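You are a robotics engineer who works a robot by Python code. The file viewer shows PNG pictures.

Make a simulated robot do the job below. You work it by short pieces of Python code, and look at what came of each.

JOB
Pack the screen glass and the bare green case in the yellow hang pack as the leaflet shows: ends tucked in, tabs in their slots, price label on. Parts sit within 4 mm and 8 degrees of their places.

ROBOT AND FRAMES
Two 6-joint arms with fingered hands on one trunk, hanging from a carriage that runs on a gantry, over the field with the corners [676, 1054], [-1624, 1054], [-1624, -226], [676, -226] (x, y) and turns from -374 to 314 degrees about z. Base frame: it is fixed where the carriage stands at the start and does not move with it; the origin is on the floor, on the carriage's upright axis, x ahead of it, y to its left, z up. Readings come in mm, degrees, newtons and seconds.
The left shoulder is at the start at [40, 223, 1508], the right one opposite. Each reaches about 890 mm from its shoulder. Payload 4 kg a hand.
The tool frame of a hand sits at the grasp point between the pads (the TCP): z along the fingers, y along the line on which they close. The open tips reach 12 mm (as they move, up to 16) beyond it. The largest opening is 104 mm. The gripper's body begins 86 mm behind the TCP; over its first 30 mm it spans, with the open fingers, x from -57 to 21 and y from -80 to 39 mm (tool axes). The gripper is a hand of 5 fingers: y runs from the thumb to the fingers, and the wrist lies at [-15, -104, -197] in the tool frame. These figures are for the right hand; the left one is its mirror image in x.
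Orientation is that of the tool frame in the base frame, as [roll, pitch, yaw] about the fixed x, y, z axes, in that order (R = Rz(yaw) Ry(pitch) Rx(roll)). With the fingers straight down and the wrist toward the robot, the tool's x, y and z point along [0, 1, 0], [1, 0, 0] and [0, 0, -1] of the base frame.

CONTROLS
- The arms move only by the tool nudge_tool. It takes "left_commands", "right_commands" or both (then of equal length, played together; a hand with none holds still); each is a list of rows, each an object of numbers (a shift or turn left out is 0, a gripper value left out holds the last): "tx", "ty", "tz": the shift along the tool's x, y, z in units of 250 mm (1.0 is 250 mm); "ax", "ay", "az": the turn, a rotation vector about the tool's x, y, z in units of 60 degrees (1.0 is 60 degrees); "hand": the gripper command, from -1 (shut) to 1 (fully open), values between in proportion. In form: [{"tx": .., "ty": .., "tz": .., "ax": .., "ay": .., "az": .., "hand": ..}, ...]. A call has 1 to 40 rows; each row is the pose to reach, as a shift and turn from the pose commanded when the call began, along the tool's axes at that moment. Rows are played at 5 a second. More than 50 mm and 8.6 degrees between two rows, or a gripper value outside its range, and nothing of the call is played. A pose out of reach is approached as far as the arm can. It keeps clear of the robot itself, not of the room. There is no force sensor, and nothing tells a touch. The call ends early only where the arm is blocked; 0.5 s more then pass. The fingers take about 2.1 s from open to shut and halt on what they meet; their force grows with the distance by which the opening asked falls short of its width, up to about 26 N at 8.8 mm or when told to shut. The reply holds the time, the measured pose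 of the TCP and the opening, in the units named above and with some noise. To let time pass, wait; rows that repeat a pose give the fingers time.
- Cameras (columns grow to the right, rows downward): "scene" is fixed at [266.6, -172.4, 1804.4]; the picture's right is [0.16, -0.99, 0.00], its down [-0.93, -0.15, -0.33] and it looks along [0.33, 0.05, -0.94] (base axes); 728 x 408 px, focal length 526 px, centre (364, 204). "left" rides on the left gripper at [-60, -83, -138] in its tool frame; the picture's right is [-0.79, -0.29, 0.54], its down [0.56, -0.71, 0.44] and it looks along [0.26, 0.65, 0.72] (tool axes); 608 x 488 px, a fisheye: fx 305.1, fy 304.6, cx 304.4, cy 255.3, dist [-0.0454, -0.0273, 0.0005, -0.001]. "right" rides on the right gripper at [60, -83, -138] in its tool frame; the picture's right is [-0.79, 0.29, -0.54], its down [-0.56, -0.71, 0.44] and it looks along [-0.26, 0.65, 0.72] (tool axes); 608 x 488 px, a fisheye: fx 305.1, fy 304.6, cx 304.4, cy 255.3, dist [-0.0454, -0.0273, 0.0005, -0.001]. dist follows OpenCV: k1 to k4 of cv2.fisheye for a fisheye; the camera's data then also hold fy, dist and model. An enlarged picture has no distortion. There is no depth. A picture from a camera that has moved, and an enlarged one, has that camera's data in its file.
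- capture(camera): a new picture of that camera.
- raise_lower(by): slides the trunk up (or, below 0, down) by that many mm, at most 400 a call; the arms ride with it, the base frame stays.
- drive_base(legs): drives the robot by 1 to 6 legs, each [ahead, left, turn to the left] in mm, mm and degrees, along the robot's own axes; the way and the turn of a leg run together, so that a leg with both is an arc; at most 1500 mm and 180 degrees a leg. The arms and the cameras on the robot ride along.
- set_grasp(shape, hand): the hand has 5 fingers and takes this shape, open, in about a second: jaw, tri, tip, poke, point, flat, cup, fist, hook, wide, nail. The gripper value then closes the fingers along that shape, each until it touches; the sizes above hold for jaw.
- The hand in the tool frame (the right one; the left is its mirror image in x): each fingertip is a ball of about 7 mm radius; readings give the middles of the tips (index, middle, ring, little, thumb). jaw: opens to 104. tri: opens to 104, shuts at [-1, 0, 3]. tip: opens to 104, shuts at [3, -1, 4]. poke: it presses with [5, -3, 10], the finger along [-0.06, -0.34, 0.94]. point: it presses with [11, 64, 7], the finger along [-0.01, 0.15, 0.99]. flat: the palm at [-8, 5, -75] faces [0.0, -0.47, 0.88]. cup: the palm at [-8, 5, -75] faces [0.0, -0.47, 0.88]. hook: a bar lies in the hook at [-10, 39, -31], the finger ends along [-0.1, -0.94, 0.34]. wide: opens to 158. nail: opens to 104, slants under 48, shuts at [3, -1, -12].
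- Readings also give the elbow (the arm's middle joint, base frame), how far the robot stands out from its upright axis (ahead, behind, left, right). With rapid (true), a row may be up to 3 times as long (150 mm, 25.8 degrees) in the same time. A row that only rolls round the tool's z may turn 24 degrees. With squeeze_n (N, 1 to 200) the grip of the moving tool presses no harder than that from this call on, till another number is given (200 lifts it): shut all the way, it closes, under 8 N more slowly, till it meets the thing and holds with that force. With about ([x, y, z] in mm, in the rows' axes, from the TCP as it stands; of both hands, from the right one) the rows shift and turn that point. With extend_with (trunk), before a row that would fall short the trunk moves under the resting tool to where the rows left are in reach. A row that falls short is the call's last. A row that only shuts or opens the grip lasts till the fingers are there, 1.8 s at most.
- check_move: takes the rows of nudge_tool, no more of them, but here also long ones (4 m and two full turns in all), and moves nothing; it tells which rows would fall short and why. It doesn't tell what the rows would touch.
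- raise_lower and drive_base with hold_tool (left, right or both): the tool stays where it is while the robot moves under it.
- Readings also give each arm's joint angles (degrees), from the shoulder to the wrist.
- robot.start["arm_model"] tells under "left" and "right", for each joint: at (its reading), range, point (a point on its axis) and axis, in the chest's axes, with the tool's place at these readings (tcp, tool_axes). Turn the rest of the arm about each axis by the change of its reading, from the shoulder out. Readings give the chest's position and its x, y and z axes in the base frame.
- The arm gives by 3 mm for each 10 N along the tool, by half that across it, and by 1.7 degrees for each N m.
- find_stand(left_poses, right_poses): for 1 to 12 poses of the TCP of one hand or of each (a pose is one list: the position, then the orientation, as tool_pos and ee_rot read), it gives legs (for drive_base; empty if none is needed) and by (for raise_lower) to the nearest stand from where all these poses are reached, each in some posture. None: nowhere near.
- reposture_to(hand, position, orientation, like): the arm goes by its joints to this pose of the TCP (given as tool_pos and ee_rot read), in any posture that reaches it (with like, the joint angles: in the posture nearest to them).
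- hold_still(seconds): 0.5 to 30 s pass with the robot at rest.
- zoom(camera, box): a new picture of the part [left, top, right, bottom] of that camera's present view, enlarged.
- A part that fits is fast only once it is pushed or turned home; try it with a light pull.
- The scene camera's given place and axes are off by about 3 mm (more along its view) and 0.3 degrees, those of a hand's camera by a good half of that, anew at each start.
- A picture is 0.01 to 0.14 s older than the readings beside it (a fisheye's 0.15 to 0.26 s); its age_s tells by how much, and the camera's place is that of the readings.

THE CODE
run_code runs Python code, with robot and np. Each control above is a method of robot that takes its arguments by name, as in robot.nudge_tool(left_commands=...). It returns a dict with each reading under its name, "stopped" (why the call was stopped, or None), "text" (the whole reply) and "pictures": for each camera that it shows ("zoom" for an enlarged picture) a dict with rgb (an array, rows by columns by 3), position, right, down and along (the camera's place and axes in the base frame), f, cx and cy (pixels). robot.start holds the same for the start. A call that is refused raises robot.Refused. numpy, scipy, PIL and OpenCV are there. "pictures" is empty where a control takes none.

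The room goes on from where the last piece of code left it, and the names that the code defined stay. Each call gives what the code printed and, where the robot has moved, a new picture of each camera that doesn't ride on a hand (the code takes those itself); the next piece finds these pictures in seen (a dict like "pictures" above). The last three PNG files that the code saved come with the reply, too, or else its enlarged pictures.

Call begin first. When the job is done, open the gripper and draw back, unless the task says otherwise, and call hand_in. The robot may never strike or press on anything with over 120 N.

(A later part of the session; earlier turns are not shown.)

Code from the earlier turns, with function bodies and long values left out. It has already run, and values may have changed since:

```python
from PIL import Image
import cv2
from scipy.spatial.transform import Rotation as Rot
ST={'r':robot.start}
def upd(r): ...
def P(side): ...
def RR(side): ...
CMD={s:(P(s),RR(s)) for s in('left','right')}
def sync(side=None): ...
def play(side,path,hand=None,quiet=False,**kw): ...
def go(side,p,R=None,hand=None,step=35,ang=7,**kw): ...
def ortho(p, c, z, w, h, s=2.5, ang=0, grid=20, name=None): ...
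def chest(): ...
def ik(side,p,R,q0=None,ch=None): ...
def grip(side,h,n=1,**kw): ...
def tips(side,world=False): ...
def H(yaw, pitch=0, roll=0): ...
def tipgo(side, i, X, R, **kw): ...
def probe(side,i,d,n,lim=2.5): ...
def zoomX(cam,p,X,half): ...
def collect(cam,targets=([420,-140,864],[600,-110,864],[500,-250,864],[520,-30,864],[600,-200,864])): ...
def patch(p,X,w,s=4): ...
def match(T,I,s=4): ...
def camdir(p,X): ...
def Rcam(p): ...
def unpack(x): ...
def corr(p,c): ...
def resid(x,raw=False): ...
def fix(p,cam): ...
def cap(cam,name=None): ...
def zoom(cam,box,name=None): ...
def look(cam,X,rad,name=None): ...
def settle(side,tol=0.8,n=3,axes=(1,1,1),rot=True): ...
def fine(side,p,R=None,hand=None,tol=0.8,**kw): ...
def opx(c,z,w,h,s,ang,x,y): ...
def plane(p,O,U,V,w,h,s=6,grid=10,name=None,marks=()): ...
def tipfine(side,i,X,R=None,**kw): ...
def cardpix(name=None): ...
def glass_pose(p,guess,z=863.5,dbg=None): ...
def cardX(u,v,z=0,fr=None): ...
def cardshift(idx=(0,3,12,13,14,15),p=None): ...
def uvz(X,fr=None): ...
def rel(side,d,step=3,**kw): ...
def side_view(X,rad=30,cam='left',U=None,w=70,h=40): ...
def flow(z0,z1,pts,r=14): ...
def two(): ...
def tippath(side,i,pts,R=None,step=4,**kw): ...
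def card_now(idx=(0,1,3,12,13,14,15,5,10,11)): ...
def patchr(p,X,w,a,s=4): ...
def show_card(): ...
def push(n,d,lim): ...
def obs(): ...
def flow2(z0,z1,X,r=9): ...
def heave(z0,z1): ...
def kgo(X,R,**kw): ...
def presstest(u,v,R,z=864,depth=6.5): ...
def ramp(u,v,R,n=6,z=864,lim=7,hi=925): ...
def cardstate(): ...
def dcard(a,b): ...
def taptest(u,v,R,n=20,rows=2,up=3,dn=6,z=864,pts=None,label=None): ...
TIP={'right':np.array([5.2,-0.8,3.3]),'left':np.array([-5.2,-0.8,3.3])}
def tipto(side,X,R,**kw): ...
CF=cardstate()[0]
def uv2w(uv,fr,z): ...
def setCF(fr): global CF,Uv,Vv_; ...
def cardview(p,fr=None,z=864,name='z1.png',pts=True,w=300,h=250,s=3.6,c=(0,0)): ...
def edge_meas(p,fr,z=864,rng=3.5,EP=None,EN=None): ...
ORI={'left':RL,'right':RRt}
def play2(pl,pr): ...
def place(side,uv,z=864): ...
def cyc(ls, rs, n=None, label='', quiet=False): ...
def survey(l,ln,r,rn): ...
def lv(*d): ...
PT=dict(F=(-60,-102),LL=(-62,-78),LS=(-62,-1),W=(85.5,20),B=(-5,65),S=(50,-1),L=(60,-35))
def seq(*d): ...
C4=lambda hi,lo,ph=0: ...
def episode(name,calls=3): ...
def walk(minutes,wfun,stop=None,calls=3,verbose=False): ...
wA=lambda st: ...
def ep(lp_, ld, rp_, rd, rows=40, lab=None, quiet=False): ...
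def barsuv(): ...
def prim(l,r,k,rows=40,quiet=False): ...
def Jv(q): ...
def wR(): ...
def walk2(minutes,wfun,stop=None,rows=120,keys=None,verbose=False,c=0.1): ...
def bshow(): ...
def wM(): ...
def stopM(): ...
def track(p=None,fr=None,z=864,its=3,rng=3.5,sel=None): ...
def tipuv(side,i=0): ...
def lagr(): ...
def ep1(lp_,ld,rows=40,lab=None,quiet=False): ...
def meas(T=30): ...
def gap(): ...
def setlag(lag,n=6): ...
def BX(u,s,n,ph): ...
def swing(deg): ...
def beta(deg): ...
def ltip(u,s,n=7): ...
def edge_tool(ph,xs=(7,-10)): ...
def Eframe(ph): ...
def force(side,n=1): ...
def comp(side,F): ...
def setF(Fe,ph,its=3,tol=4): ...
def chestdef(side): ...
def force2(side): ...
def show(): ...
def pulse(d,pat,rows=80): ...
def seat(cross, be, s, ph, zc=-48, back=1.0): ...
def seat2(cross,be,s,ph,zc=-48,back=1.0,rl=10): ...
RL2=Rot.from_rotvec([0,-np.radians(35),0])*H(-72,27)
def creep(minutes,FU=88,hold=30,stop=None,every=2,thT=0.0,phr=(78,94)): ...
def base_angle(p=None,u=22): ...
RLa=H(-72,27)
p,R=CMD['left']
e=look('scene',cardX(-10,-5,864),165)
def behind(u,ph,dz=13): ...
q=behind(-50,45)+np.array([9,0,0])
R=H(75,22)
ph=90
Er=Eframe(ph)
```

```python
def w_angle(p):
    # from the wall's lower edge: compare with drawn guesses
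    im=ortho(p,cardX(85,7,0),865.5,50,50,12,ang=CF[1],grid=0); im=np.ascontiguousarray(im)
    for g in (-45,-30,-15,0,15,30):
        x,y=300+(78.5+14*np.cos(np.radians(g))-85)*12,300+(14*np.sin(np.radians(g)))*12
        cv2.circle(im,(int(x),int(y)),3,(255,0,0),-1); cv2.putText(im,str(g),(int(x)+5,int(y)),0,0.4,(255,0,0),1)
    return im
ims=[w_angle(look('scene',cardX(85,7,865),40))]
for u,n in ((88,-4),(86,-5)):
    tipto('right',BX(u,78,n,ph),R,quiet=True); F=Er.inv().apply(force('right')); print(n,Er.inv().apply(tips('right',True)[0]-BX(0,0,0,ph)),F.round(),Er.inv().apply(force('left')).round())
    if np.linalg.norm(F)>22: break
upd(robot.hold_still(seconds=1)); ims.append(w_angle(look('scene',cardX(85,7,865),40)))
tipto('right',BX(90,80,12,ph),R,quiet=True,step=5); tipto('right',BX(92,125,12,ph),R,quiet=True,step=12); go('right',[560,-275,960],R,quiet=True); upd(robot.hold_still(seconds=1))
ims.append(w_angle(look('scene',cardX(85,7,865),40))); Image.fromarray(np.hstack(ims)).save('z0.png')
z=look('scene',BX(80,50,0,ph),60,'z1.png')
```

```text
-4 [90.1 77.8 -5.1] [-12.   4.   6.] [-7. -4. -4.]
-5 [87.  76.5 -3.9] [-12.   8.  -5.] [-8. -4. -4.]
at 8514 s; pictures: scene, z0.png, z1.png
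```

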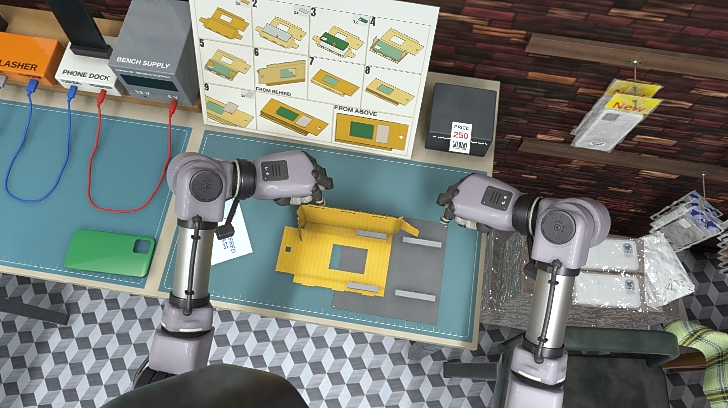

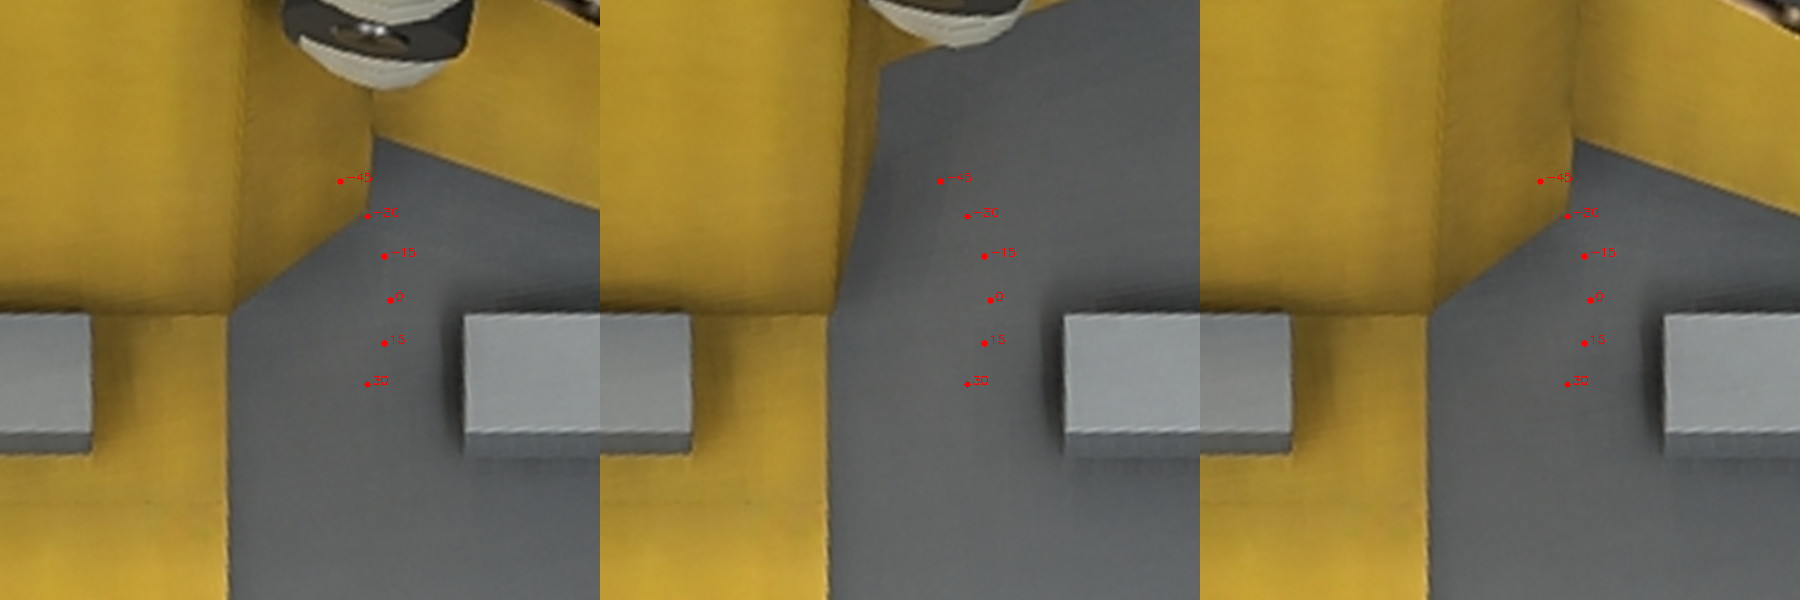

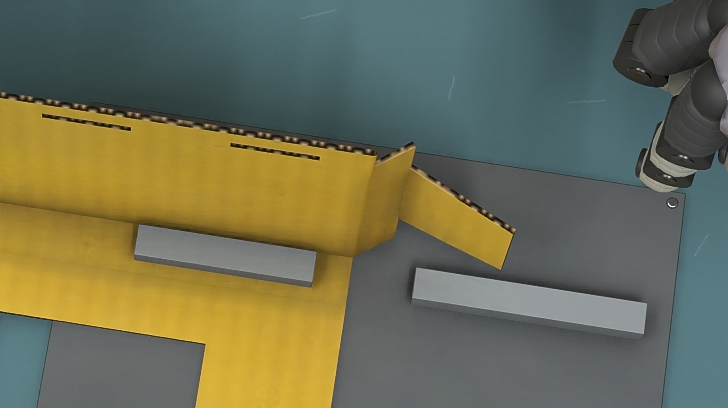

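```python
def seat3(cross,be,s,ph,zc=-48,back=1.0,rl=10):
    p,Q=seat2(cross,be,s,ph,zc,back,rl)
    return p+Eframe(ph).apply([13.2*np.cos(np.radians(be)),0,-13.2*np.sin(np.radians(be))]),Q
def edge_tool(ph,xs=(7,-10)):
    R=RR('right'); p=P('right'); A=R.inv().apply(BX(79.3+12.2,0,-5,ph)-p); D=R.inv().apply(BX(0,1,0,ph)-BX(0,0,0,ph))
    return [(round(float((x-A[0])/D[0]),1),np.round(A+D*(x-A[0])/D[0],1)) for x in xs]
upd(robot.set_grasp(shape='fist',hand='right')); sync('right'); grip('right',-1,4)
setCF(track()); ph=base_angle()[0]; print(ph)
p,Q=seat3(45,4,45,ph,zc=-46,back=40); print(p,ik('right',p,Q)[0],'thumb',p+Q.apply(tips('right',False)[4]),'cam',p+Q.apply([60,-83,-138]))
go('right',p+np.array([0,-10,50]),Q,quiet=True); go('right',p,Q,quiet=True,step=10); settle('right')
p,Q=seat3(45,4,45,ph,zc=-46,back=8); go('right',p,Q,quiet=True,step=4); upd(robot.hold_still(seconds=0.5)); setCF(track()); show()
z=look('left',BX(80,50,0,ph),70,'z2.png'); z=look('scene',BX(80,50,0,ph),60,'z1.png')
```

```text
88.0
[ 582.8 -269.7  873.7] [   9.7    4.8    0.    96.2   55.8  -66.6 -105.4] thumb [ 554.8 -252.1  877.6] cam [ 446.3 -365.6  915.1]
   F [-19.  -1.   3.] F2 [-12.   0.   0.] FL [-1. -7.  6.] B 88.0 (43.3, array([  7. ,  45.7, -39.7])) tilt [-0.0002, 0.0006, 1.0]
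at 8524 s; pictures: scene, z2.png, z1.png
```

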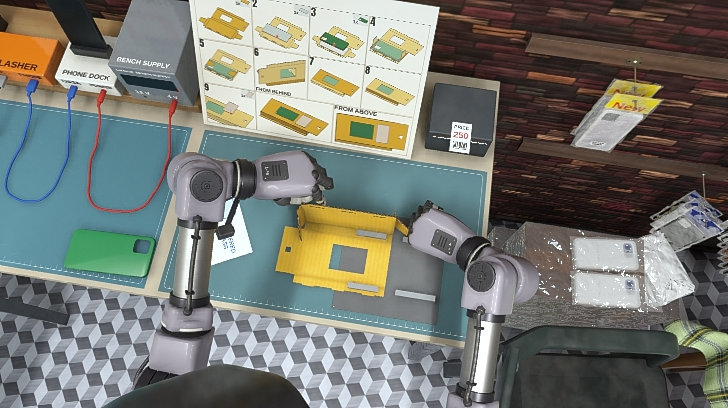

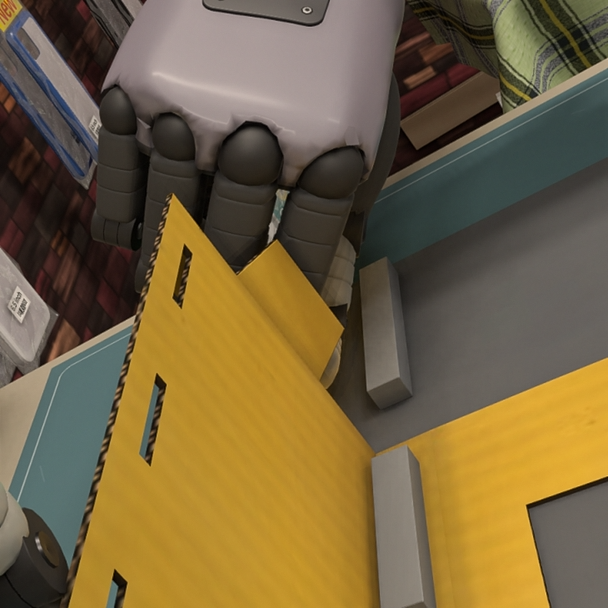

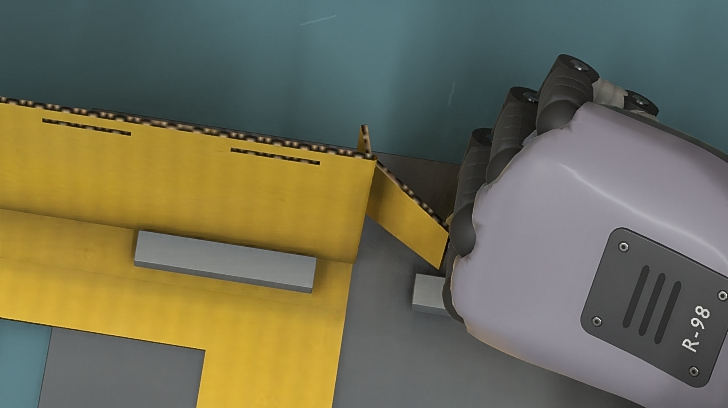

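```python
def edge_tool(ph,xs=(7,-10)):
    R=RR('right'); p=P('right'); A=R.inv().apply(BX(80.8,0,0,ph)-p); D=R.inv().apply(BX(0,1,0,ph)-BX(0,0,0,ph))
    return [(round(float((x-A[0])/D[0]),1),np.round(A+D*(x-A[0])/D[0],1)) for x in xs]
rel('right',[0,-7,0],4)
p,Q=seat2(45,30,46,88,zc=-44,back=24); print(p,ik('right',p,Q)[0],'thumb',Eframe(88).inv().apply(p+Q.apply(tips('right',False)[4])-BX(0,0,0,88)))
go('right',p,Q,quiet=True,step=4,ang=3); settle('right')
for b in (18,13,9,6):
    p,Q=seat2(45,30,46,88,zc=-44,back=b); go('right',p,Q,quiet=True,step=3); F=Eframe(88).inv().apply(force('right',2)); print(b,F.round())
    if F[0]<-18: break
setCF(track()); show()
z=look('left',BX(80,50,0,ph),70,'z2.png'); z=look('scene',BX(80,50,0,ph),60,'z1.png')
```

```text
[ 590.6 -220.6  878.4] [  22.6    5.     0.    78.2   69.8  -84.5 -127.3] thumb [107.   17.3 -13.9]
18 [-2.  4.  2.]
13 [-5.  1.  1.]
9 [-7.  8. -9.]
6 [-6. -1.  0.]
   F [-7. -1.  1.] F2 [-0. -0. -3.] FL [  7.   2. -10.] B 92.5 (48.1, array([  7. ,  41.3, -44.1])) tilt [-0.0003, 0.0006, 1.0]
at 8533 s; pictures: scene, z2.png, z1.png
```

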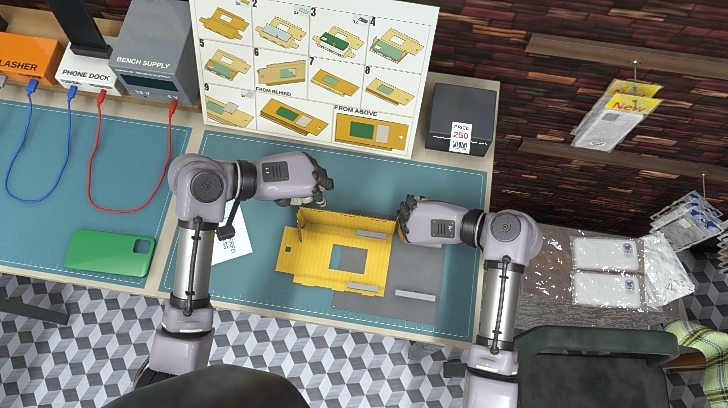

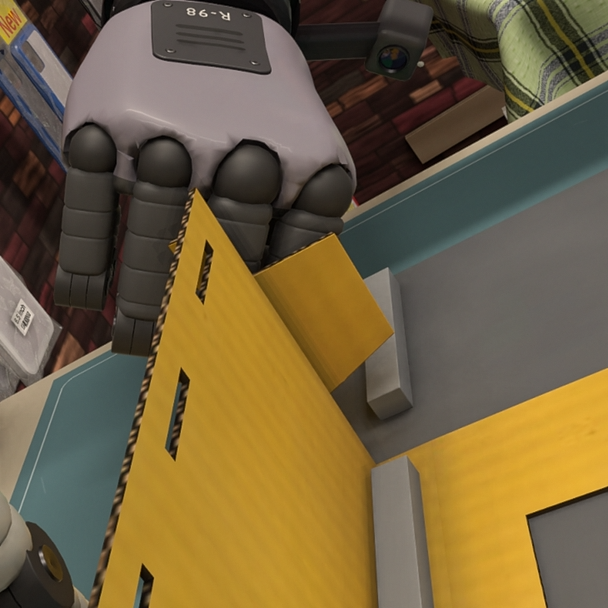

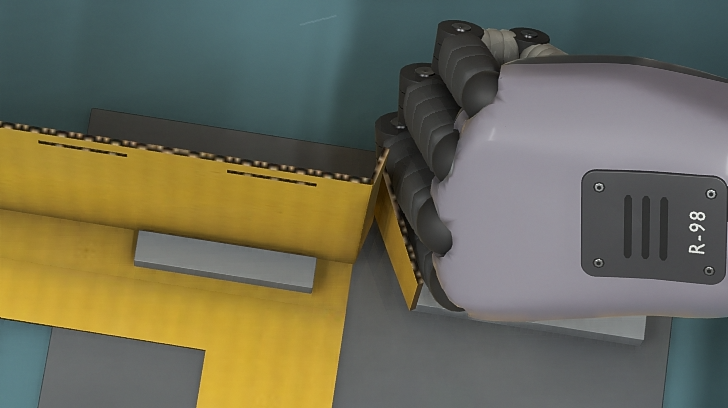

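```python
p,R=CMD['left']; go('left',p+np.array([6,0,35]),R,quiet=True,step=10)
PH=87; q=ltip(-62,54,24)
go('left',q+np.array([0,0,70]),RL2,quiet=True,step=15); go('left',q,RL2,quiet=True,step=10)
upd(robot.hold_still(seconds=0.5)); setCF(track()); print(base_angle())
go('left',ltip(-62,54,7),RL2,quiet=True,step=4); settle('left')
p,Q=seat2(45,23,45,87,zc=-45,back=5); go('right',p,Q,quiet=True,step=3,ang=2); upd(robot.hold_still(seconds=0.5)); setCF(track()); show()
for k in range(4):
    F=Eframe(87).inv().apply(force('right',2))
    if F[0]<-20: break
    rel('right',[0,2.5,0],3)
setCF(track()); show()
z=look('left',BX(80,50,0,87),70,'z2.png'); z=look('scene',BX(80,50,0,87),60,'z1.png')
```

```text
(np.float64(93.5), np.float64(31.8))
   F [-24.  -1.   2.] F2 [-12.  -1.  -1.] FL [10. -6.  9.] B 86.0 (43.8, array([  7. ,  40.8, -39.2])) tilt [-0.0001, 0.0011, 1.0]
   F [-25.  -1.   3.] F2 [-12.  -1.  -0.] FL [10. -7.  9.] B 86.0 (43.9, array([  7. ,  41. , -39.3])) tilt [-0.0001, 0.0011, 1.0]
at 8545 s; pictures: scene, z2.png, z1.png
```

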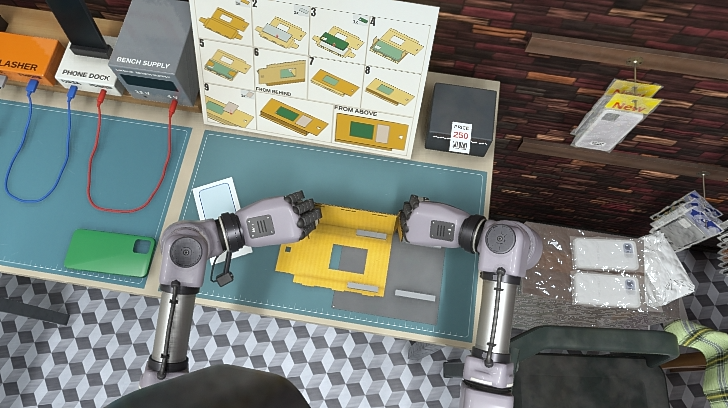

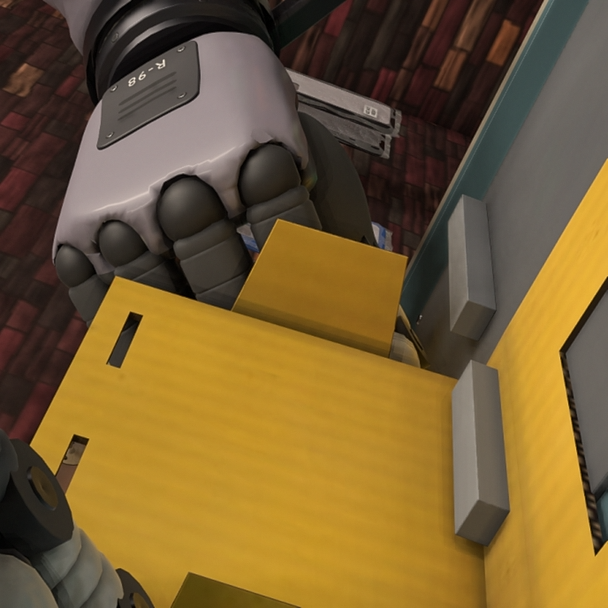

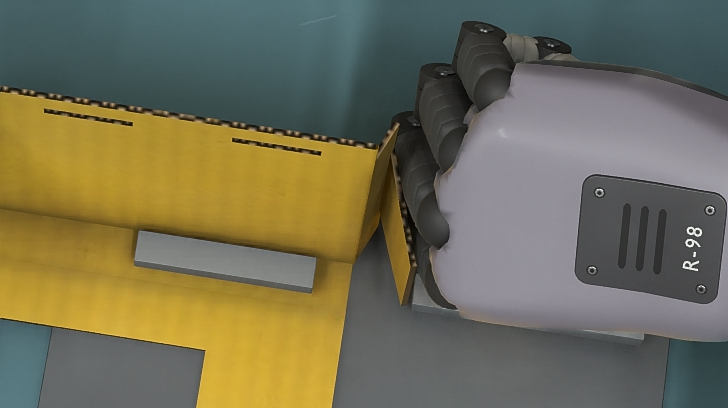

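```python
setF([-6,0,0],87,its=3)
p,R=CMD['right']; E=Eframe(87).as_matrix(); go('right',p-5*E[:,2]-2.1*E[:,0]-2*E[:,1],R,quiet=True,step=2.5)
def edge_tool(ph,xs=(7,-10)):
    R=RR('right'); p=P('right'); A=R.inv().apply(BX(87,0,-3,ph)-p); D=R.inv().apply(BX(0,1,0,ph)-BX(0,0,0,ph))
    return [(round(float((x-A[0])/D[0]),1),np.round(A+D*(x-A[0])/D[0],1)) for x in xs]
setF([-40,-3,12],87,its=2); setCF(track()); show(); setF([-84,-3,26],87,its=2); setCF(track()); show()
creep.T=ST['r']['t']; creep(6)
z=look('scene',BX(80,50,0,87),60,'z1.png')
```

```text
F [-36.  -5.   6.] F2 [-19.  -5.   1.] FL [19. -3. 16.] B 86.0 (40.7, array([  7. ,  34.2, -38.7])) tilt [-0.0002, 0.0015, 1.0]
   F [-81.  -3.  23.] F2 [-37.  -5.  13.] FL [21. -9.  9.] B 87.0 (40.6, array([  7. ,  32.3, -38.7])) tilt [-0.0003, 0.0039, 1.0]
[-13.5  -3.2   1.3] c -12.3 F [-86.  -3.  28.] F2 [-43.  -5.  18.] FL [21.  3.  7.] [-56.  55.] ct 41 -39 B 87.0 b1 [-95.1 -95.3] b3 [-6.2 -6.4  3.6] th 0.19
[-11.2  -0.4  -0.6] c -11.7 F [-84.  -1.  26.] F2 [-41.  -3.  15.] FL [14.  6. -4.] [-57.  54.] ct 40 -38 B 87.5 b1 [-95.  -95.2] b3 [-6.1 -6.3  3.7] th 0.16
[-10.    1.   -1.5] c -11.3 F [-85.   0.  22.] F2 [-41.  -1.   9.] FL [11.  6. -1.] [-56.  55.] ct 40 -38 B 88.0 b1 [-95.1 -95.1] b3 [-6.2 -6.2  3.8] th 0.07
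[-10.9   0.3  -0.4] c -11.2 F [-91.  -1.  24.] F2 [-47.  -2.  12.] FL [ 8.  7. -1.] [-57.  54.] ct 40 -38 B 88.0 b1 [-95.1 -95.1] b3 [-6.2 -6.2  3.8] th 0.05
[-10.2   0.5  -0.3] c -10.5 F [-79.   3.  21.] F2 [-36.   1.  11.] FL [ 7. 12. -3.] [-58.  53.] ct 40 -39 B 87.5 b1 [-95.1 -95.1] b3 [-6.2 -6.2  3.8] th 0.03
bar1 [  16.4 -105.1] [ 71.7 -95.2] bar2 [101.7 -95.2] bar3 [16.3 -6.2] [71.8  3.7] bar4 [101.8   3.7] [173.8  -6.4]
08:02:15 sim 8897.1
at 8897 s; pictures: scene, z1.png
```

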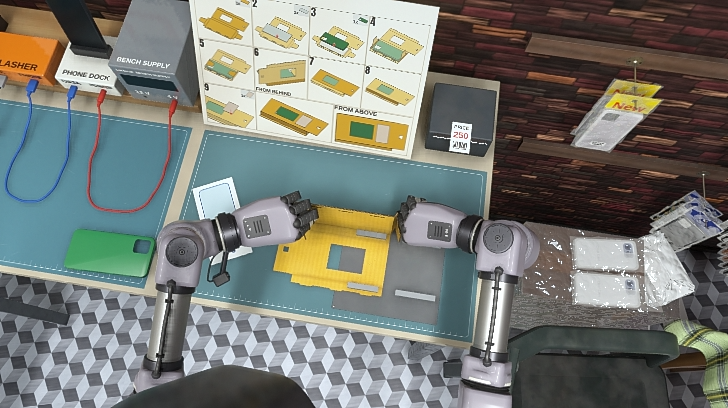

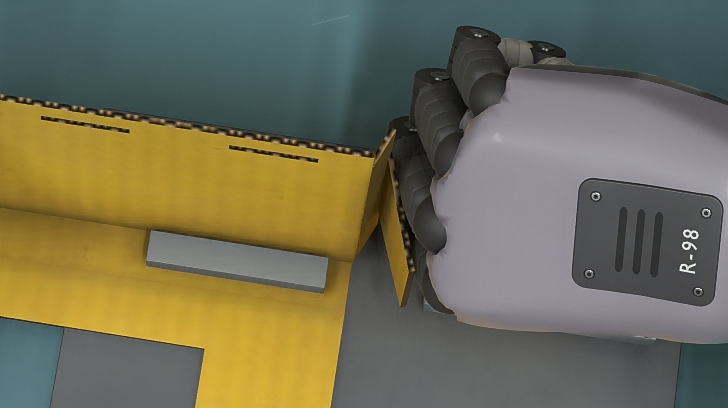

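```python
setF([-8,0,2],87,its=4)
p,R=CMD['right']; E=Eframe(87).as_matrix(); go('right',p+6*E[:,1]-2*E[:,2]-0.8*E[:,0],R,quiet=True,step=2.5)
go('left',ltip(-68,51,6),RL2,quiet=True,step=3)
setF([-40,-3,12],87,its=2); setF([-86,-3,26],87,its=2); setCF(track()); show()
creep.T=ST['r']['t']; creep(18,FU=90,every=4,stop=lambda:barsuv()[1][1][0]>48)
```

```text
F [-87.  -3.  26.] F2 [-48.  -3.  16.] FL [19.  6. -2.] B 86.0 (44.1, array([  7. ,  34. , -38.4])) tilt [-0.0005, 0.0034, 1.0]
[-8.8  0.5 -0.4] c -9.2 F [-78.  -4.  23.] F2 [-34.  -8.  15.] FL [12.  1.  5.] [-62.  51.] ct 45 -40 B 86.5 b1 [-95.2 -95.2] b3 [-6.3 -6.3  3.7] th 0.0
[-9.4  0.  -0. ] c -9.4 F [-77.  -9.  27.] F2 [-35. -12.  19.] FL [-1. -0.  0.] [-62.  52.] ct 46 -40 B 86.5 b1 [-95.2 -95.2] b3 [-6.3 -6.3  3.7] th 0.0
[-9.9  0.   0.1] c -9.8 F [-86.  -1.  20.] F2 [-38.  -4.  10.] FL [ 6. -1. 10.] [-64.  51.] ct 43 -39 B 86.0 b1 [-95.2 -95.2] b3 [-6.3 -6.3  3.7] th 0.01
[-10.7   0.2  -0.4] c -11.0 F [-86.  -7.  31.] F2 [-38. -10.  22.] FL [-0.  4. -2.] [-67.  51.] ct 46 -42 B 86.0 b1 [-95.2 -95.1] b3 [-6.3 -6.2  3.8] th -0.03
[-9.8  0.   0. ] c -9.8 F [-87.  -4.  25.] F2 [-41.  -8.  16.] FL [-1.  4.  1.] [-70.  51.] ct 44 -40 B 86.0 b1 [-95.2 -95.1] b3 [-6.3 -6.2  3.8] th -0.03
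[-8.8 -0.3  0.3] c -8.6 F [-86.  -5.  26.] F2 [-41.  -9.  18.] FL [ 1. -7.  6.] [-71.  53.] ct 44 -41 B 86.0 b1 [-95.2 -95.2] b3 [-6.3 -6.3  3.7] th 0.01
[-10.2   0.3  -0.4] c -10.6 F [-101.   -5.   31.] F2 [-52.  -9.  22.] FL [ 0. -7. 12.] [-71.  52.] ct 46 -42 B 86.0 b1 [-95.2 -95.1] b3 [-6.3 -6.2  3.8] th -0.05
[-11.3  -0.1   0.1] c -11.2 F [-87.  -2.  23.] F2 [-42.  -5.  14.] FL [  4. -11.  11.] [-71.  53.] ct 44 -42 B 85.5 b1 [-95.2 -95.1] b3 [-6.3 -6.2  3.8] th -0.03
bar1 [  27.1 -105.2] [ 82.4 -95.2] bar2 [112.4 -95.2] bar3 [26.9 -6.3] [82.4  3.7] bar4 [112.4   3.7] [184.4  -6.3]
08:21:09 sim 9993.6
at 9994 s; pictures: scene, 5839_zoom.png, 5843_zoom.png, 5847_zoom.png
```

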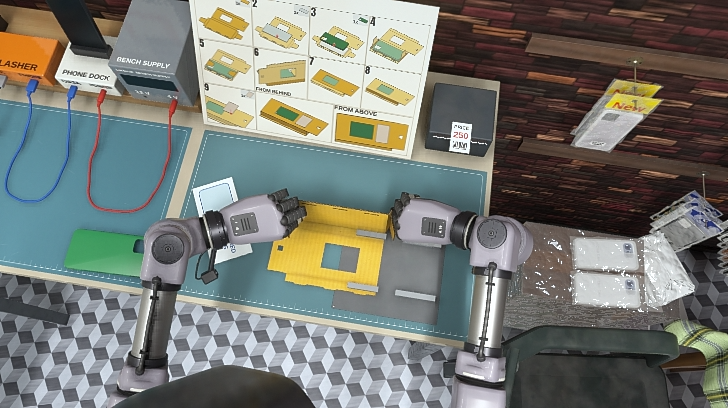

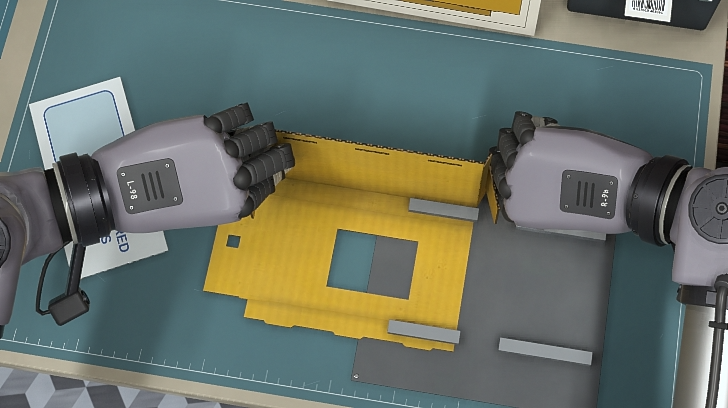

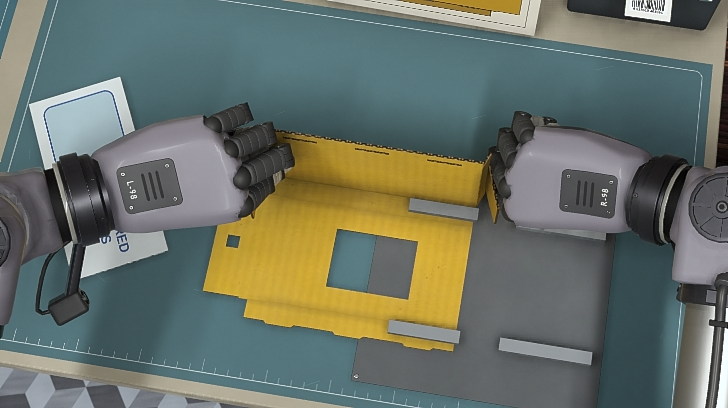

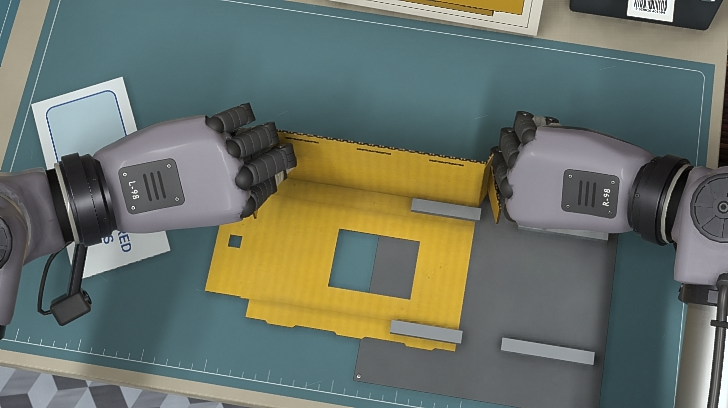

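```python
setF([-16,0,1],86,its=4)
p,R=CMD['left']; go('left',p+np.array([-20,0,5]),R,quiet=True,step=6); go('left',p+np.array([-30,0,70]),R,quiet=True,step=15)
ORI['left']=H(-72,24); go('left',[430,-20,950],ORI['left'],quiet=True); upd(robot.hold_still(seconds=0.5)); setCF(track()); show()
PT['F']=(-62,-102); PT['LL']=(-62,-80)
for q in ('F','LL','F','LL'):
    if ep1(q,[9,9,-2.5,-2.5]) is None: break
bshow(); show()
p,R=CMD['left']; go('left',p+np.array([0,0,60]),R,quiet=True); go('left',[400,300,980],H(-40,18),quiet=True); upd(robot.hold_still(seconds=0.5))
pp=look('scene',[520,130,862],130,'z0.png'); print(glass_pose(pp,[520,135],863,'z1.png'))
```

```text
F [-15.   2.   1.] F2 [-4.  2. -3.] FL [-8. -2.  9.] B 85.5 (44.4, array([  7. ,  35.1, -42.5])) tilt [-0.0002, 0.001, 1.0]
F [9, 9, -2.5, -2.5] [ -0.9 -12.8   1.3] lag [ 0.7 -2.2  0.2] (370, 0.031)
LL [9, 9, -2.5, -2.5] [-2.6 28.8  0.4] lag [-0.  -0.9 -1.3] (360, 0.029)
F [9, 9, -2.5, -2.5] [ 4.2 -7.3 -2.2] lag [-0.  -1.  -1.4] (365, 0.031)
LL [9, 9, -2.5, -2.5] [-3.  -2.9  3.7] lag [-0.1 -0.9 -1.4] (364, 0.031)
bar1 [  27.1 -105.2] [ 82.4 -95.3] bar2 [112.4 -95.3] bar3 [27.  -6.3] [82.5  3.6] bar4 [112.5   3.6] [184.5  -6.5]
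   F [-7.  8. -3.] F2 [-5.  8. -4.] FL [10. -0. -2.] B 95.5 (51.4, array([  7. ,  38.1, -54.7])) tilt [-0.0001, 0.0002, 1.0]
t: 10053.7
left_tool_pos: [413.6, 236.4, 968.7]
left_ee_rot: [161.1, 0.3, 43.8]
left_grip_width: 0.1
left_shape: poke
left_fingertips: [[-4.7, 0.1, 3.0], [10.4, -4.3, -47.3], [26.5, -6.5, -54.6], [41.2, -9.2, -62.7], [-6.2, -2.7, -40.5]]
left_joint angles: [-34.3, 97.7, 0.0, 116.5, 163.8, -11.8, -92.0]
left_elbow: [104.8, 448.6, 1351.4]
left hand out of reach, approached as far as the arm can: row 9 (row 9: joint 4 at its end (1 is at the shoulder); short by 30.0 mm and 3.0 degrees)
right_tool_pos: [592.2, -195.1, 873.7]
right_ee_rot: [162.2, 43.6, -171.9]
right_grip_width: 95.9
right_shape: fist
right_fingertips: [[6.7, -5.4, -58.0], [-10.1, -6.5, -58.2], [-26.1, -10.1, -61.9], [-42.4, -11.3, -67.0], [18.8, 17.2, -19.2]]
right_joint angles: [19.6, 0.0, 0.0, 82.9, 61.6, -79.5, -120.2]
right_elbow: [197.3, -335.7, 1011.3]
left joints allow a turn about the tool's z of: [0.0, 0.0]
trunk travel left (down, up): [-501.0, 299.0]
robot x, y, heading: [14.8, -115.8, 0.0]
stands out: [590.0, 94.0, 634.0, 305.0]
chest position: [14.6, -112.6, 1327.8]
chest axes: [[1.0, -0.001, 0.0001], [0.001, 1.0, -0.0002], [-0.0001, 0.0002, 1.0]]
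(array([519.5, 131.8, 863. ]), np.float64(-62.005829366319716), [77.7, 157.3])
at 10054 s; pictures: scene, z0.png, z1.png
```

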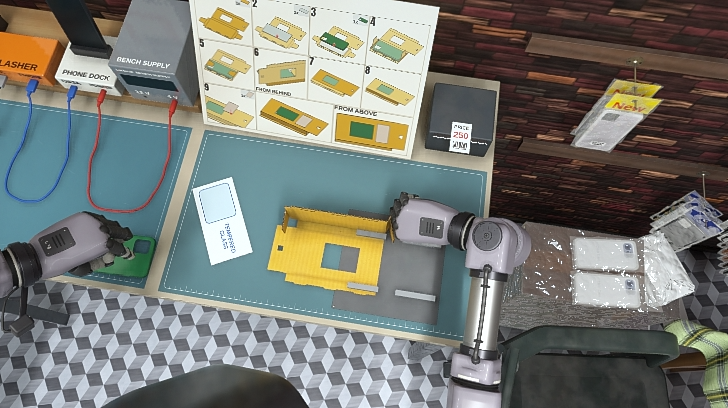

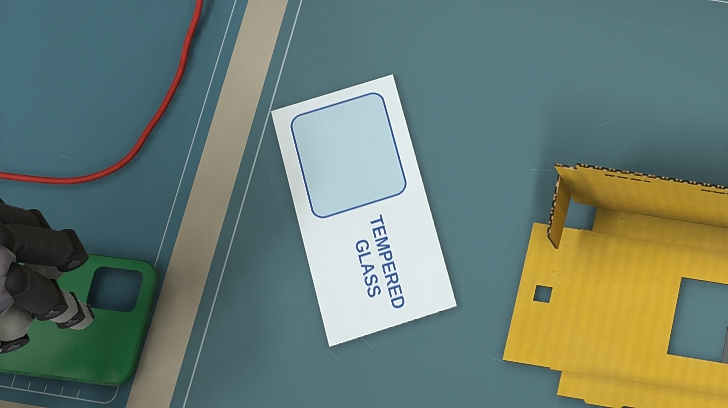

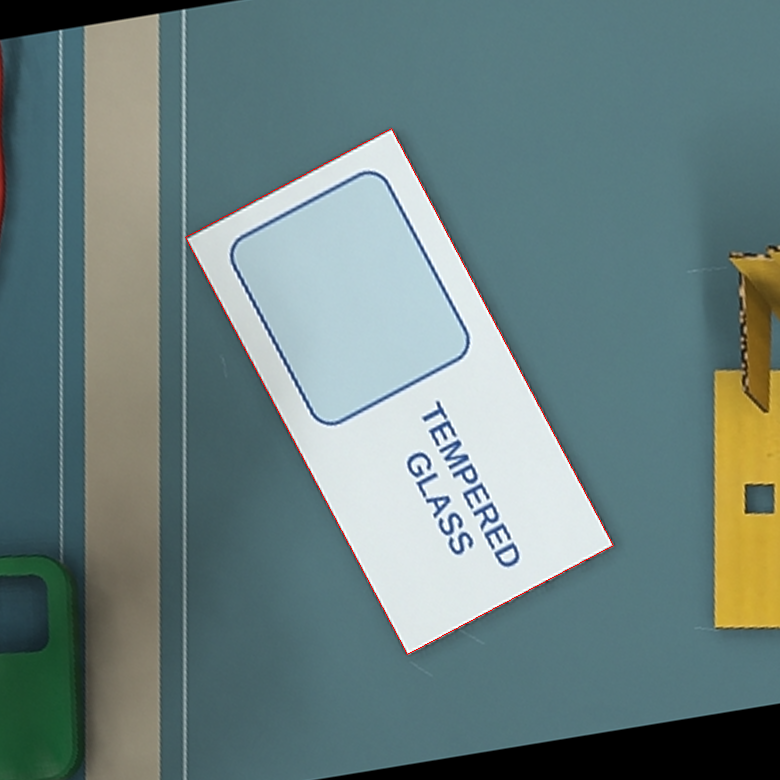

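```python
sync('left'); R=H(-65,18)
go('left',[470,150,950],R,quiet=True); print(ST['r']['left_joint angles'])
tipto('left',[480,50,895],R,quiet=True); tipto('left',[480,50,872],R,quiet=True,step=8); settle('left'); tipto('left',[480,50,868.6],R,quiet=True); settle('left',0.6); print(tips('left',True)[0])
tipto('left',[480,112,868.6],R,quiet=True,step=4); print(tips('left',True)[0])
tipto('left',[480,106,900],R,quiet=True); tipto('left',[440,10,960],R,quiet=True); upd(robot.hold_still(seconds=0.5))
pp=look('scene',[520,150,862],130,'z0.png'); print(glass_pose(pp,[520,150],863))
setCF(track()); ph=base_angle()[0]; print(ph)
q=BX(-64,52,22,ph)-RL2.apply(TIP['left'])
go('left',q+np.array([0,0,70]),RL2,quiet=True,step=20); go('left',q,RL2,quiet=True,step=10)
rel('right',[0,-4,0],4); PH=87
go('left',ltip(-64,50,6),RL2,quiet=True,step=3); settle('left'); setCF(track()); show()
```

```text
t: 10054.9
left_tool_pos: [415.8, 234.2, 969.1]
left_ee_rot: [160.9, 0.7, 43.2]
left_grip_width: 0.1
left_shape: poke
left_fingertips: [[-4.7, 0.1, 3.0], [10.4, -4.3, -47.3], [26.5, -6.5, -54.6], [41.2, -9.2, -62.7], [-6.2, -2.7, -40.5]]
left_joint angles: [-33.1, 95.1, 0.0, 119.1, 147.2, -11.2, -77.0]
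left_elbow: [97.6, 455.2, 1335.8]
left hand out of reach, approached as far as the arm can: row 1 (row 1: the arm can't take that pose from this posture; short by 30.0 mm and 5.0 degrees)
right_tool_pos: [592.2, -195.0, 873.7]
right_ee_rot: [162.2, 43.6, -171.9]
right_grip_width: 0.1
right_shape: fist
right_fingertips: [[6.3, -6.1, -58.1], [-10.1, -6.5, -58.2], [-26.1, -10.1, -61.9], [-42.4, -11.3, -67.0], [18.8, 17.2, -19.2]]
right_joint angles: [19.6, 0.0, 0.0, 82.9, 61.6, -79.6, -120.2]
right_elbow: [197.3, -335.7, 1011.3]
left joints allow a turn about the tool's z of: [90.0, 0.0]
trunk travel left (down, up): [-501.0, 299.0]
robot x, y, heading: [14.8, -115.8, 0.0]
stands out: [590.0, 94.0, 635.0, 305.0]
chest position: [14.7, -112.5, 1327.8]
chest axes: [[1.0, -0.001, 0.0001], [0.001, 1.0, -0.0001], [-0.0001, 0.0001, 1.0]]
[-33.1, 95.1, 0.0, 119.1, 147.2, -11.2, -77.0]
t: 10055.5
left_tool_pos: [416.2, 228.9, 967.9]
left_ee_rot: [161.1, 0.6, 42.8]
left_grip_width: 0.1
left_shape: poke
left_fingertips: [[-4.7, 0.1, 3.0], [10.4, -4.3, -47.3], [26.5, -6.5, -54.6], [41.2, -9.2, -62.7], [-6.2, -2.7, -40.5]]
left_joint angles: [-32.9, 92.4, 0.0, 121.4, 131.9, -11.0, -63.9]
left_elbow: [87.8, 452.4, 1324.2]
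left hand out of reach, approached as far as the arm can: row 1 (row 1: the arm can't take that pose from this posture; short by 30.0 mm and 3.0 degrees)
right_tool_pos: [592.2, -194.9, 873.8]
right_ee_rot: [162.1, 43.7, -172.0]
right_grip_width: 96.0
right_shape: fist
right_fingertips: [[6.8, -4.9, -58.1], [-10.1, -6.5, -58.2], [-26.1, -10.1, -61.9], [-42.4, -11.3, -67.0], [18.8, 17.2, -19.2]]
right_joint angles: [19.6, 0.0, 0.0, 82.9, 61.7, -79.6, -120.3]
right_elbow: [197.3, -335.7, 1011.3]
left joints allow a turn about the tool's z of: [80.0, 0.0]
trunk travel left (down, up): [-501.0, 299.0]
robot x, y, heading: [14.8, -115.8, 0.0]
stands out: [590.0, 94.0, 635.0, 305.0]
chest position: [14.7, -112.5, 1327.8]
chest axes: [[1.0, -0.001, 0.0002], [0.001, 1.0, -0.0001], [-0.0002, 0.0001, 1.0]]
[481.2  50.  869.2]
[479.9 111.7 869.5]
(array([558.9, 152.8, 863. ]), np.float64(27.89725697085784), [68.0, 77.6])
93.0
   F [-4.  1. -3.] F2 [-3.  1. -3.] FL [-4.  2. -5.] B 86.0 (43.8, array([  7. ,  36.5, -41.7])) tilt [0.0, 0.0001, 1.0]
at 10075 s; pictures: scene, z0.png
```

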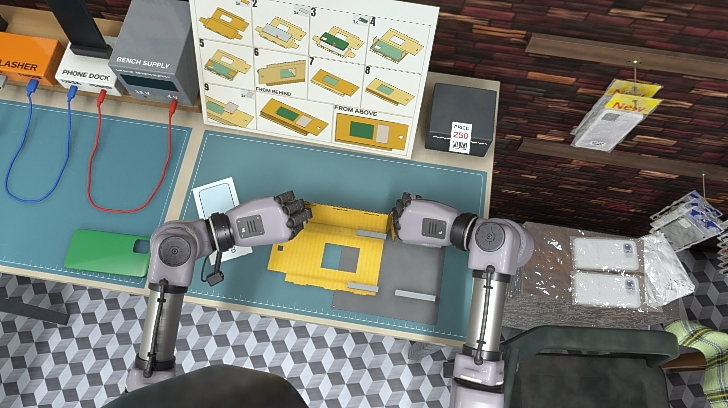

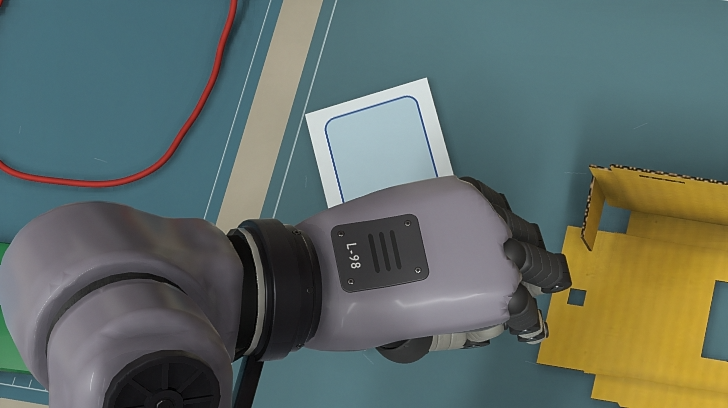

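```python
p,R=CMD['left']; go('left',p+np.array([-20,0,5]),R,quiet=True,step=6); go('left',p+np.array([-30,0,70]),R,quiet=True,step=15)
R=H(-65,18); tipto('left',[480,48,920],R,quiet=True); tipto('left',[480,48,872],R,quiet=True,step=10); settle('left')
tipfine('left',0,[480,48,867.8],R); print(tips('left',True)[0])
rel('left',[0,22,0],4); print(tips('left',True)[0]); upd(robot.hold_still(seconds=0.5))
z=look('right',[490,90,863],70,'z1.png'); pp=look('scene',[540,150,862],130,'z0.png')
```

```text
left pos [484.3  51.2 870.6] rot [161.8  -0.2  24.9] w 0.1 err [ 0.5  0.3 -0. ] J [  4.5  10.5   0.  105.4  58.5 -80.1 -57.7] t 10081.5
[480.5  48.3 867.8]
[481.2  70.4 869.8]
at 10084 s; pictures: scene, z1.png, z0.png
```

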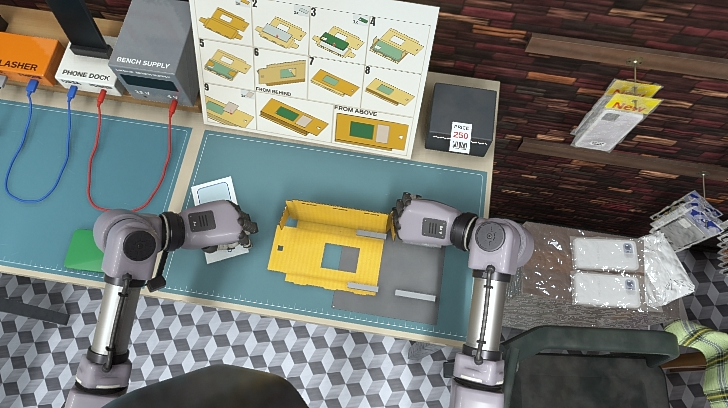

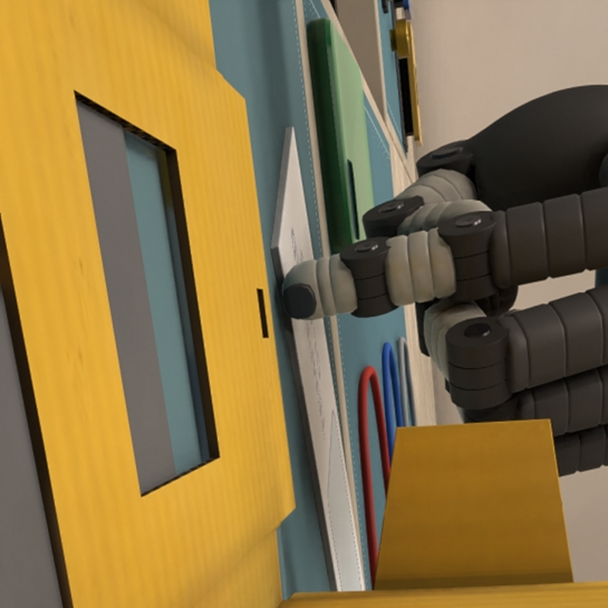

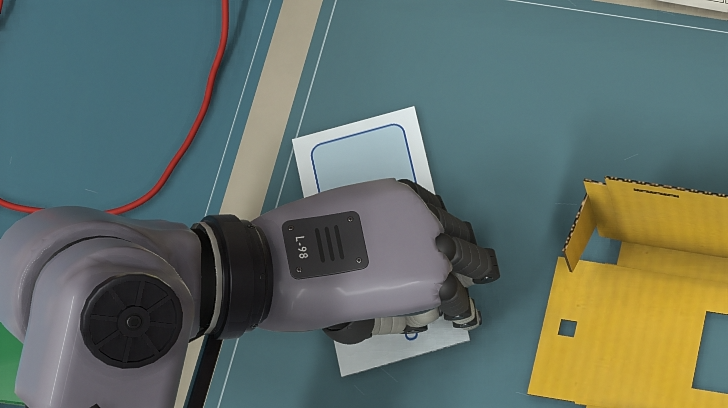

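```python
tipto('left',[480,70,885],R,quiet=True,step=8); tipto('left',[482,46,880],R,quiet=True); tipto('left',[482,46,868],R,quiet=True,step=6)
tipto('left',[482,52,866.2],R,quiet=True,step=3); print(tips('left',True)[0])
for y in (64,76,88,100,113):
    tipto('left',[482,y,866.2],R,quiet=True,step=4); print(tips('left',True)[0],force('left').round())
tipto('left',[482,108,900],R,quiet=True); tipto('left',[600,10,990],H(-75,25),quiet=True); upd(robot.hold_still(seconds=0.5))
pp=look('scene',[520,150,862],130,'z0.png'); z=look('right',[490,130,863],90,'z1.png')
```

```text
[481.8  52.9 868.1]
[483.5  65.7 866.8] [ -5. -14.   2.]
[482.1  76.6 869.4] [ 3. -4. -8.]
[482.2  87.8 867.8] [ 4. -1. -3.]
[482.1  99.6 868.4] [ 4.  1. -6.]
[482.  112.  868.9] [ 4.  5. -8.]
at 10095 s; pictures: scene, z0.png, z1.png
```

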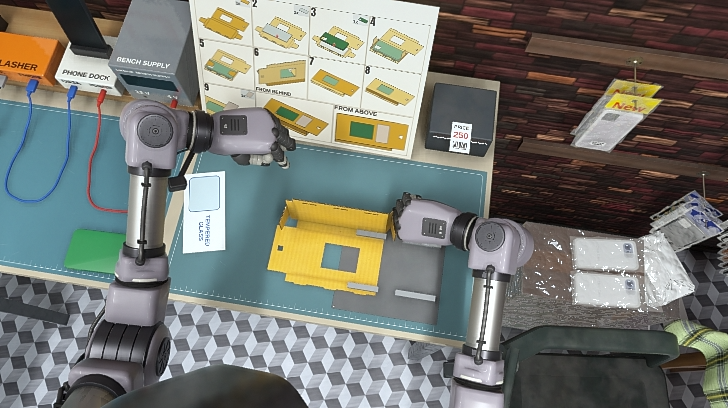

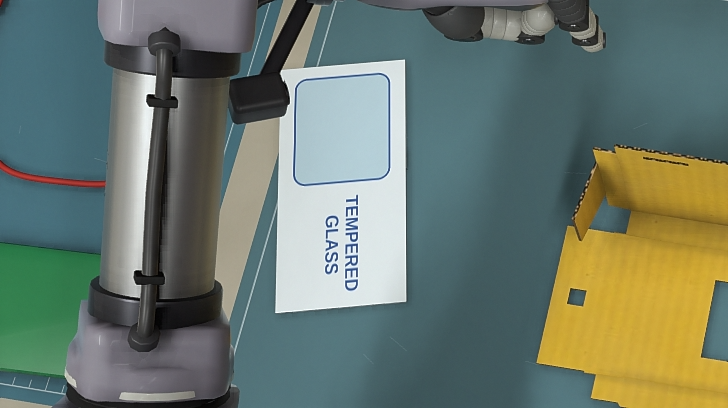

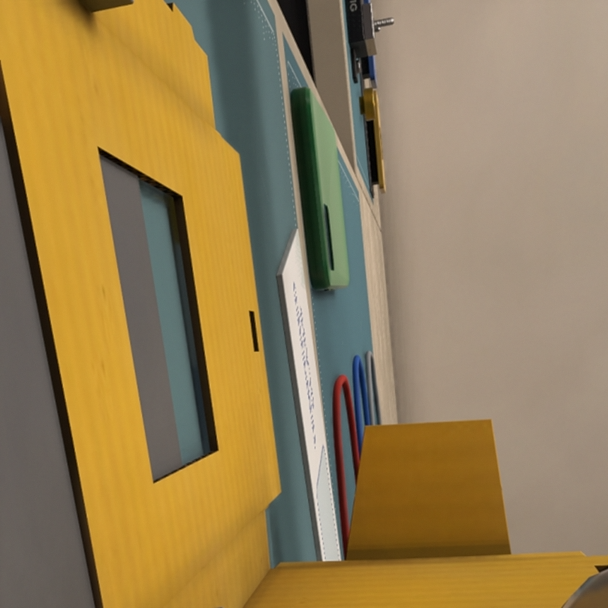

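```python
go('left',[500,-10,1000],RL2,quiet=True)
setCF(track()); ph=base_angle()[0]; print(ph)
RL2=Rot.from_rotvec([0,-np.radians(41),0])*H(-72,27)
q=BX(-62,48,24,ph)-RL2.apply(TIP['left']); print(ik('left',q,RL2)[0],'cam',q+RL2.apply([-60,-83,-138]))
go('left',q+np.array([0,0,75]),RL2,quiet=True,step=20); go('left',q,RL2,quiet=True,step=10)
PH=87; go('left',ltip(-64,44,6),RL2,quiet=True,step=3); settle('left'); setCF(track()); show()
p,R=CMD['right']; E=Eframe(87).as_matrix(); go('right',p+2*E[:,1]-1.5*E[:,2],R,quiet=True,step=2.5)
setF([-20,0,6],87,its=4); setF([-50,-3,16],87,its=2); setF([-84,-3,28],87,its=2); setCF(track()); show()
creep.T=ST['r']['t']; creep(12,FU=88,every=4)
```

```text
85.0
[   0.2    3.4    0.   106.7   74.6  -63.4 -105.3] cam [393.3  80.2 918.4]
   F [-1. -0. -0.] F2 [ 0. -0. -0.] FL [-2. -9. -1.] B 85.0 (43.9, array([  7. ,  36.1, -41.8])) tilt [0.0, 0.0001, 1.0]
   F [-84.  -1.  25.] F2 [-37.  -3.  13.] FL [  1.  -5. -11.] B 90.0 (43.9, array([  7. ,  32.7, -42.6])) tilt [-0.0005, 0.0042, 1.0]
[-10.3   1.   -1.5] c -11.7 F [-81.   2.  20.] F2 [-40.  -3.  15.] FL [ -1.   5. -19.] [-55.  45.] ct 43 -42 B 89.0 b1 [-95.2 -95. ] b3 [-6.3 -6.1  3.9] th -0.12
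[-16.2   0.4  -0.7] c -16.8 F [-77.  -3.  18.] F2 [-39.  -7.  13.] FL [-4.  1. -9.] [-58.  44.] ct 44 -44 B 87.0 b1 [-95.2 -95. ] b3 [-6.3 -6.1  3.9] th -0.2
[-11.   -1.1   1.6] c -9.6 F [-86.  -7.  26.] F2 [-44. -11.  19.] FL [ -4.   2. -15.] [-59.  45.] ct 45 -43 B 87.5 b1 [-95.1 -95.1] b3 [-6.2 -6.2  3.8] th -0.0
[-10.5  -0.1   0. ] c -10.5 F [-95.   6.  21.] F2 [-52.   2.  14.] FL [  3.   3. -11.] [-62.  45.] ct 43 -43 B 87.5 b1 [-95.1 -95.1] b3 [-6.2 -6.2  3.8] th -0.0
bar1 [  34.5 -105.1] [ 89.8 -95. ] bar2 [119.8 -95. ] bar3 [34.1 -6.2] [89.6  3.9] bar4 [119.6   3.9] [191.6  -6. ]
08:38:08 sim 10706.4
at 10706 s; pictures: scene, 6061_zoom.png, 6065_zoom.png, 6069_zoom.png
```

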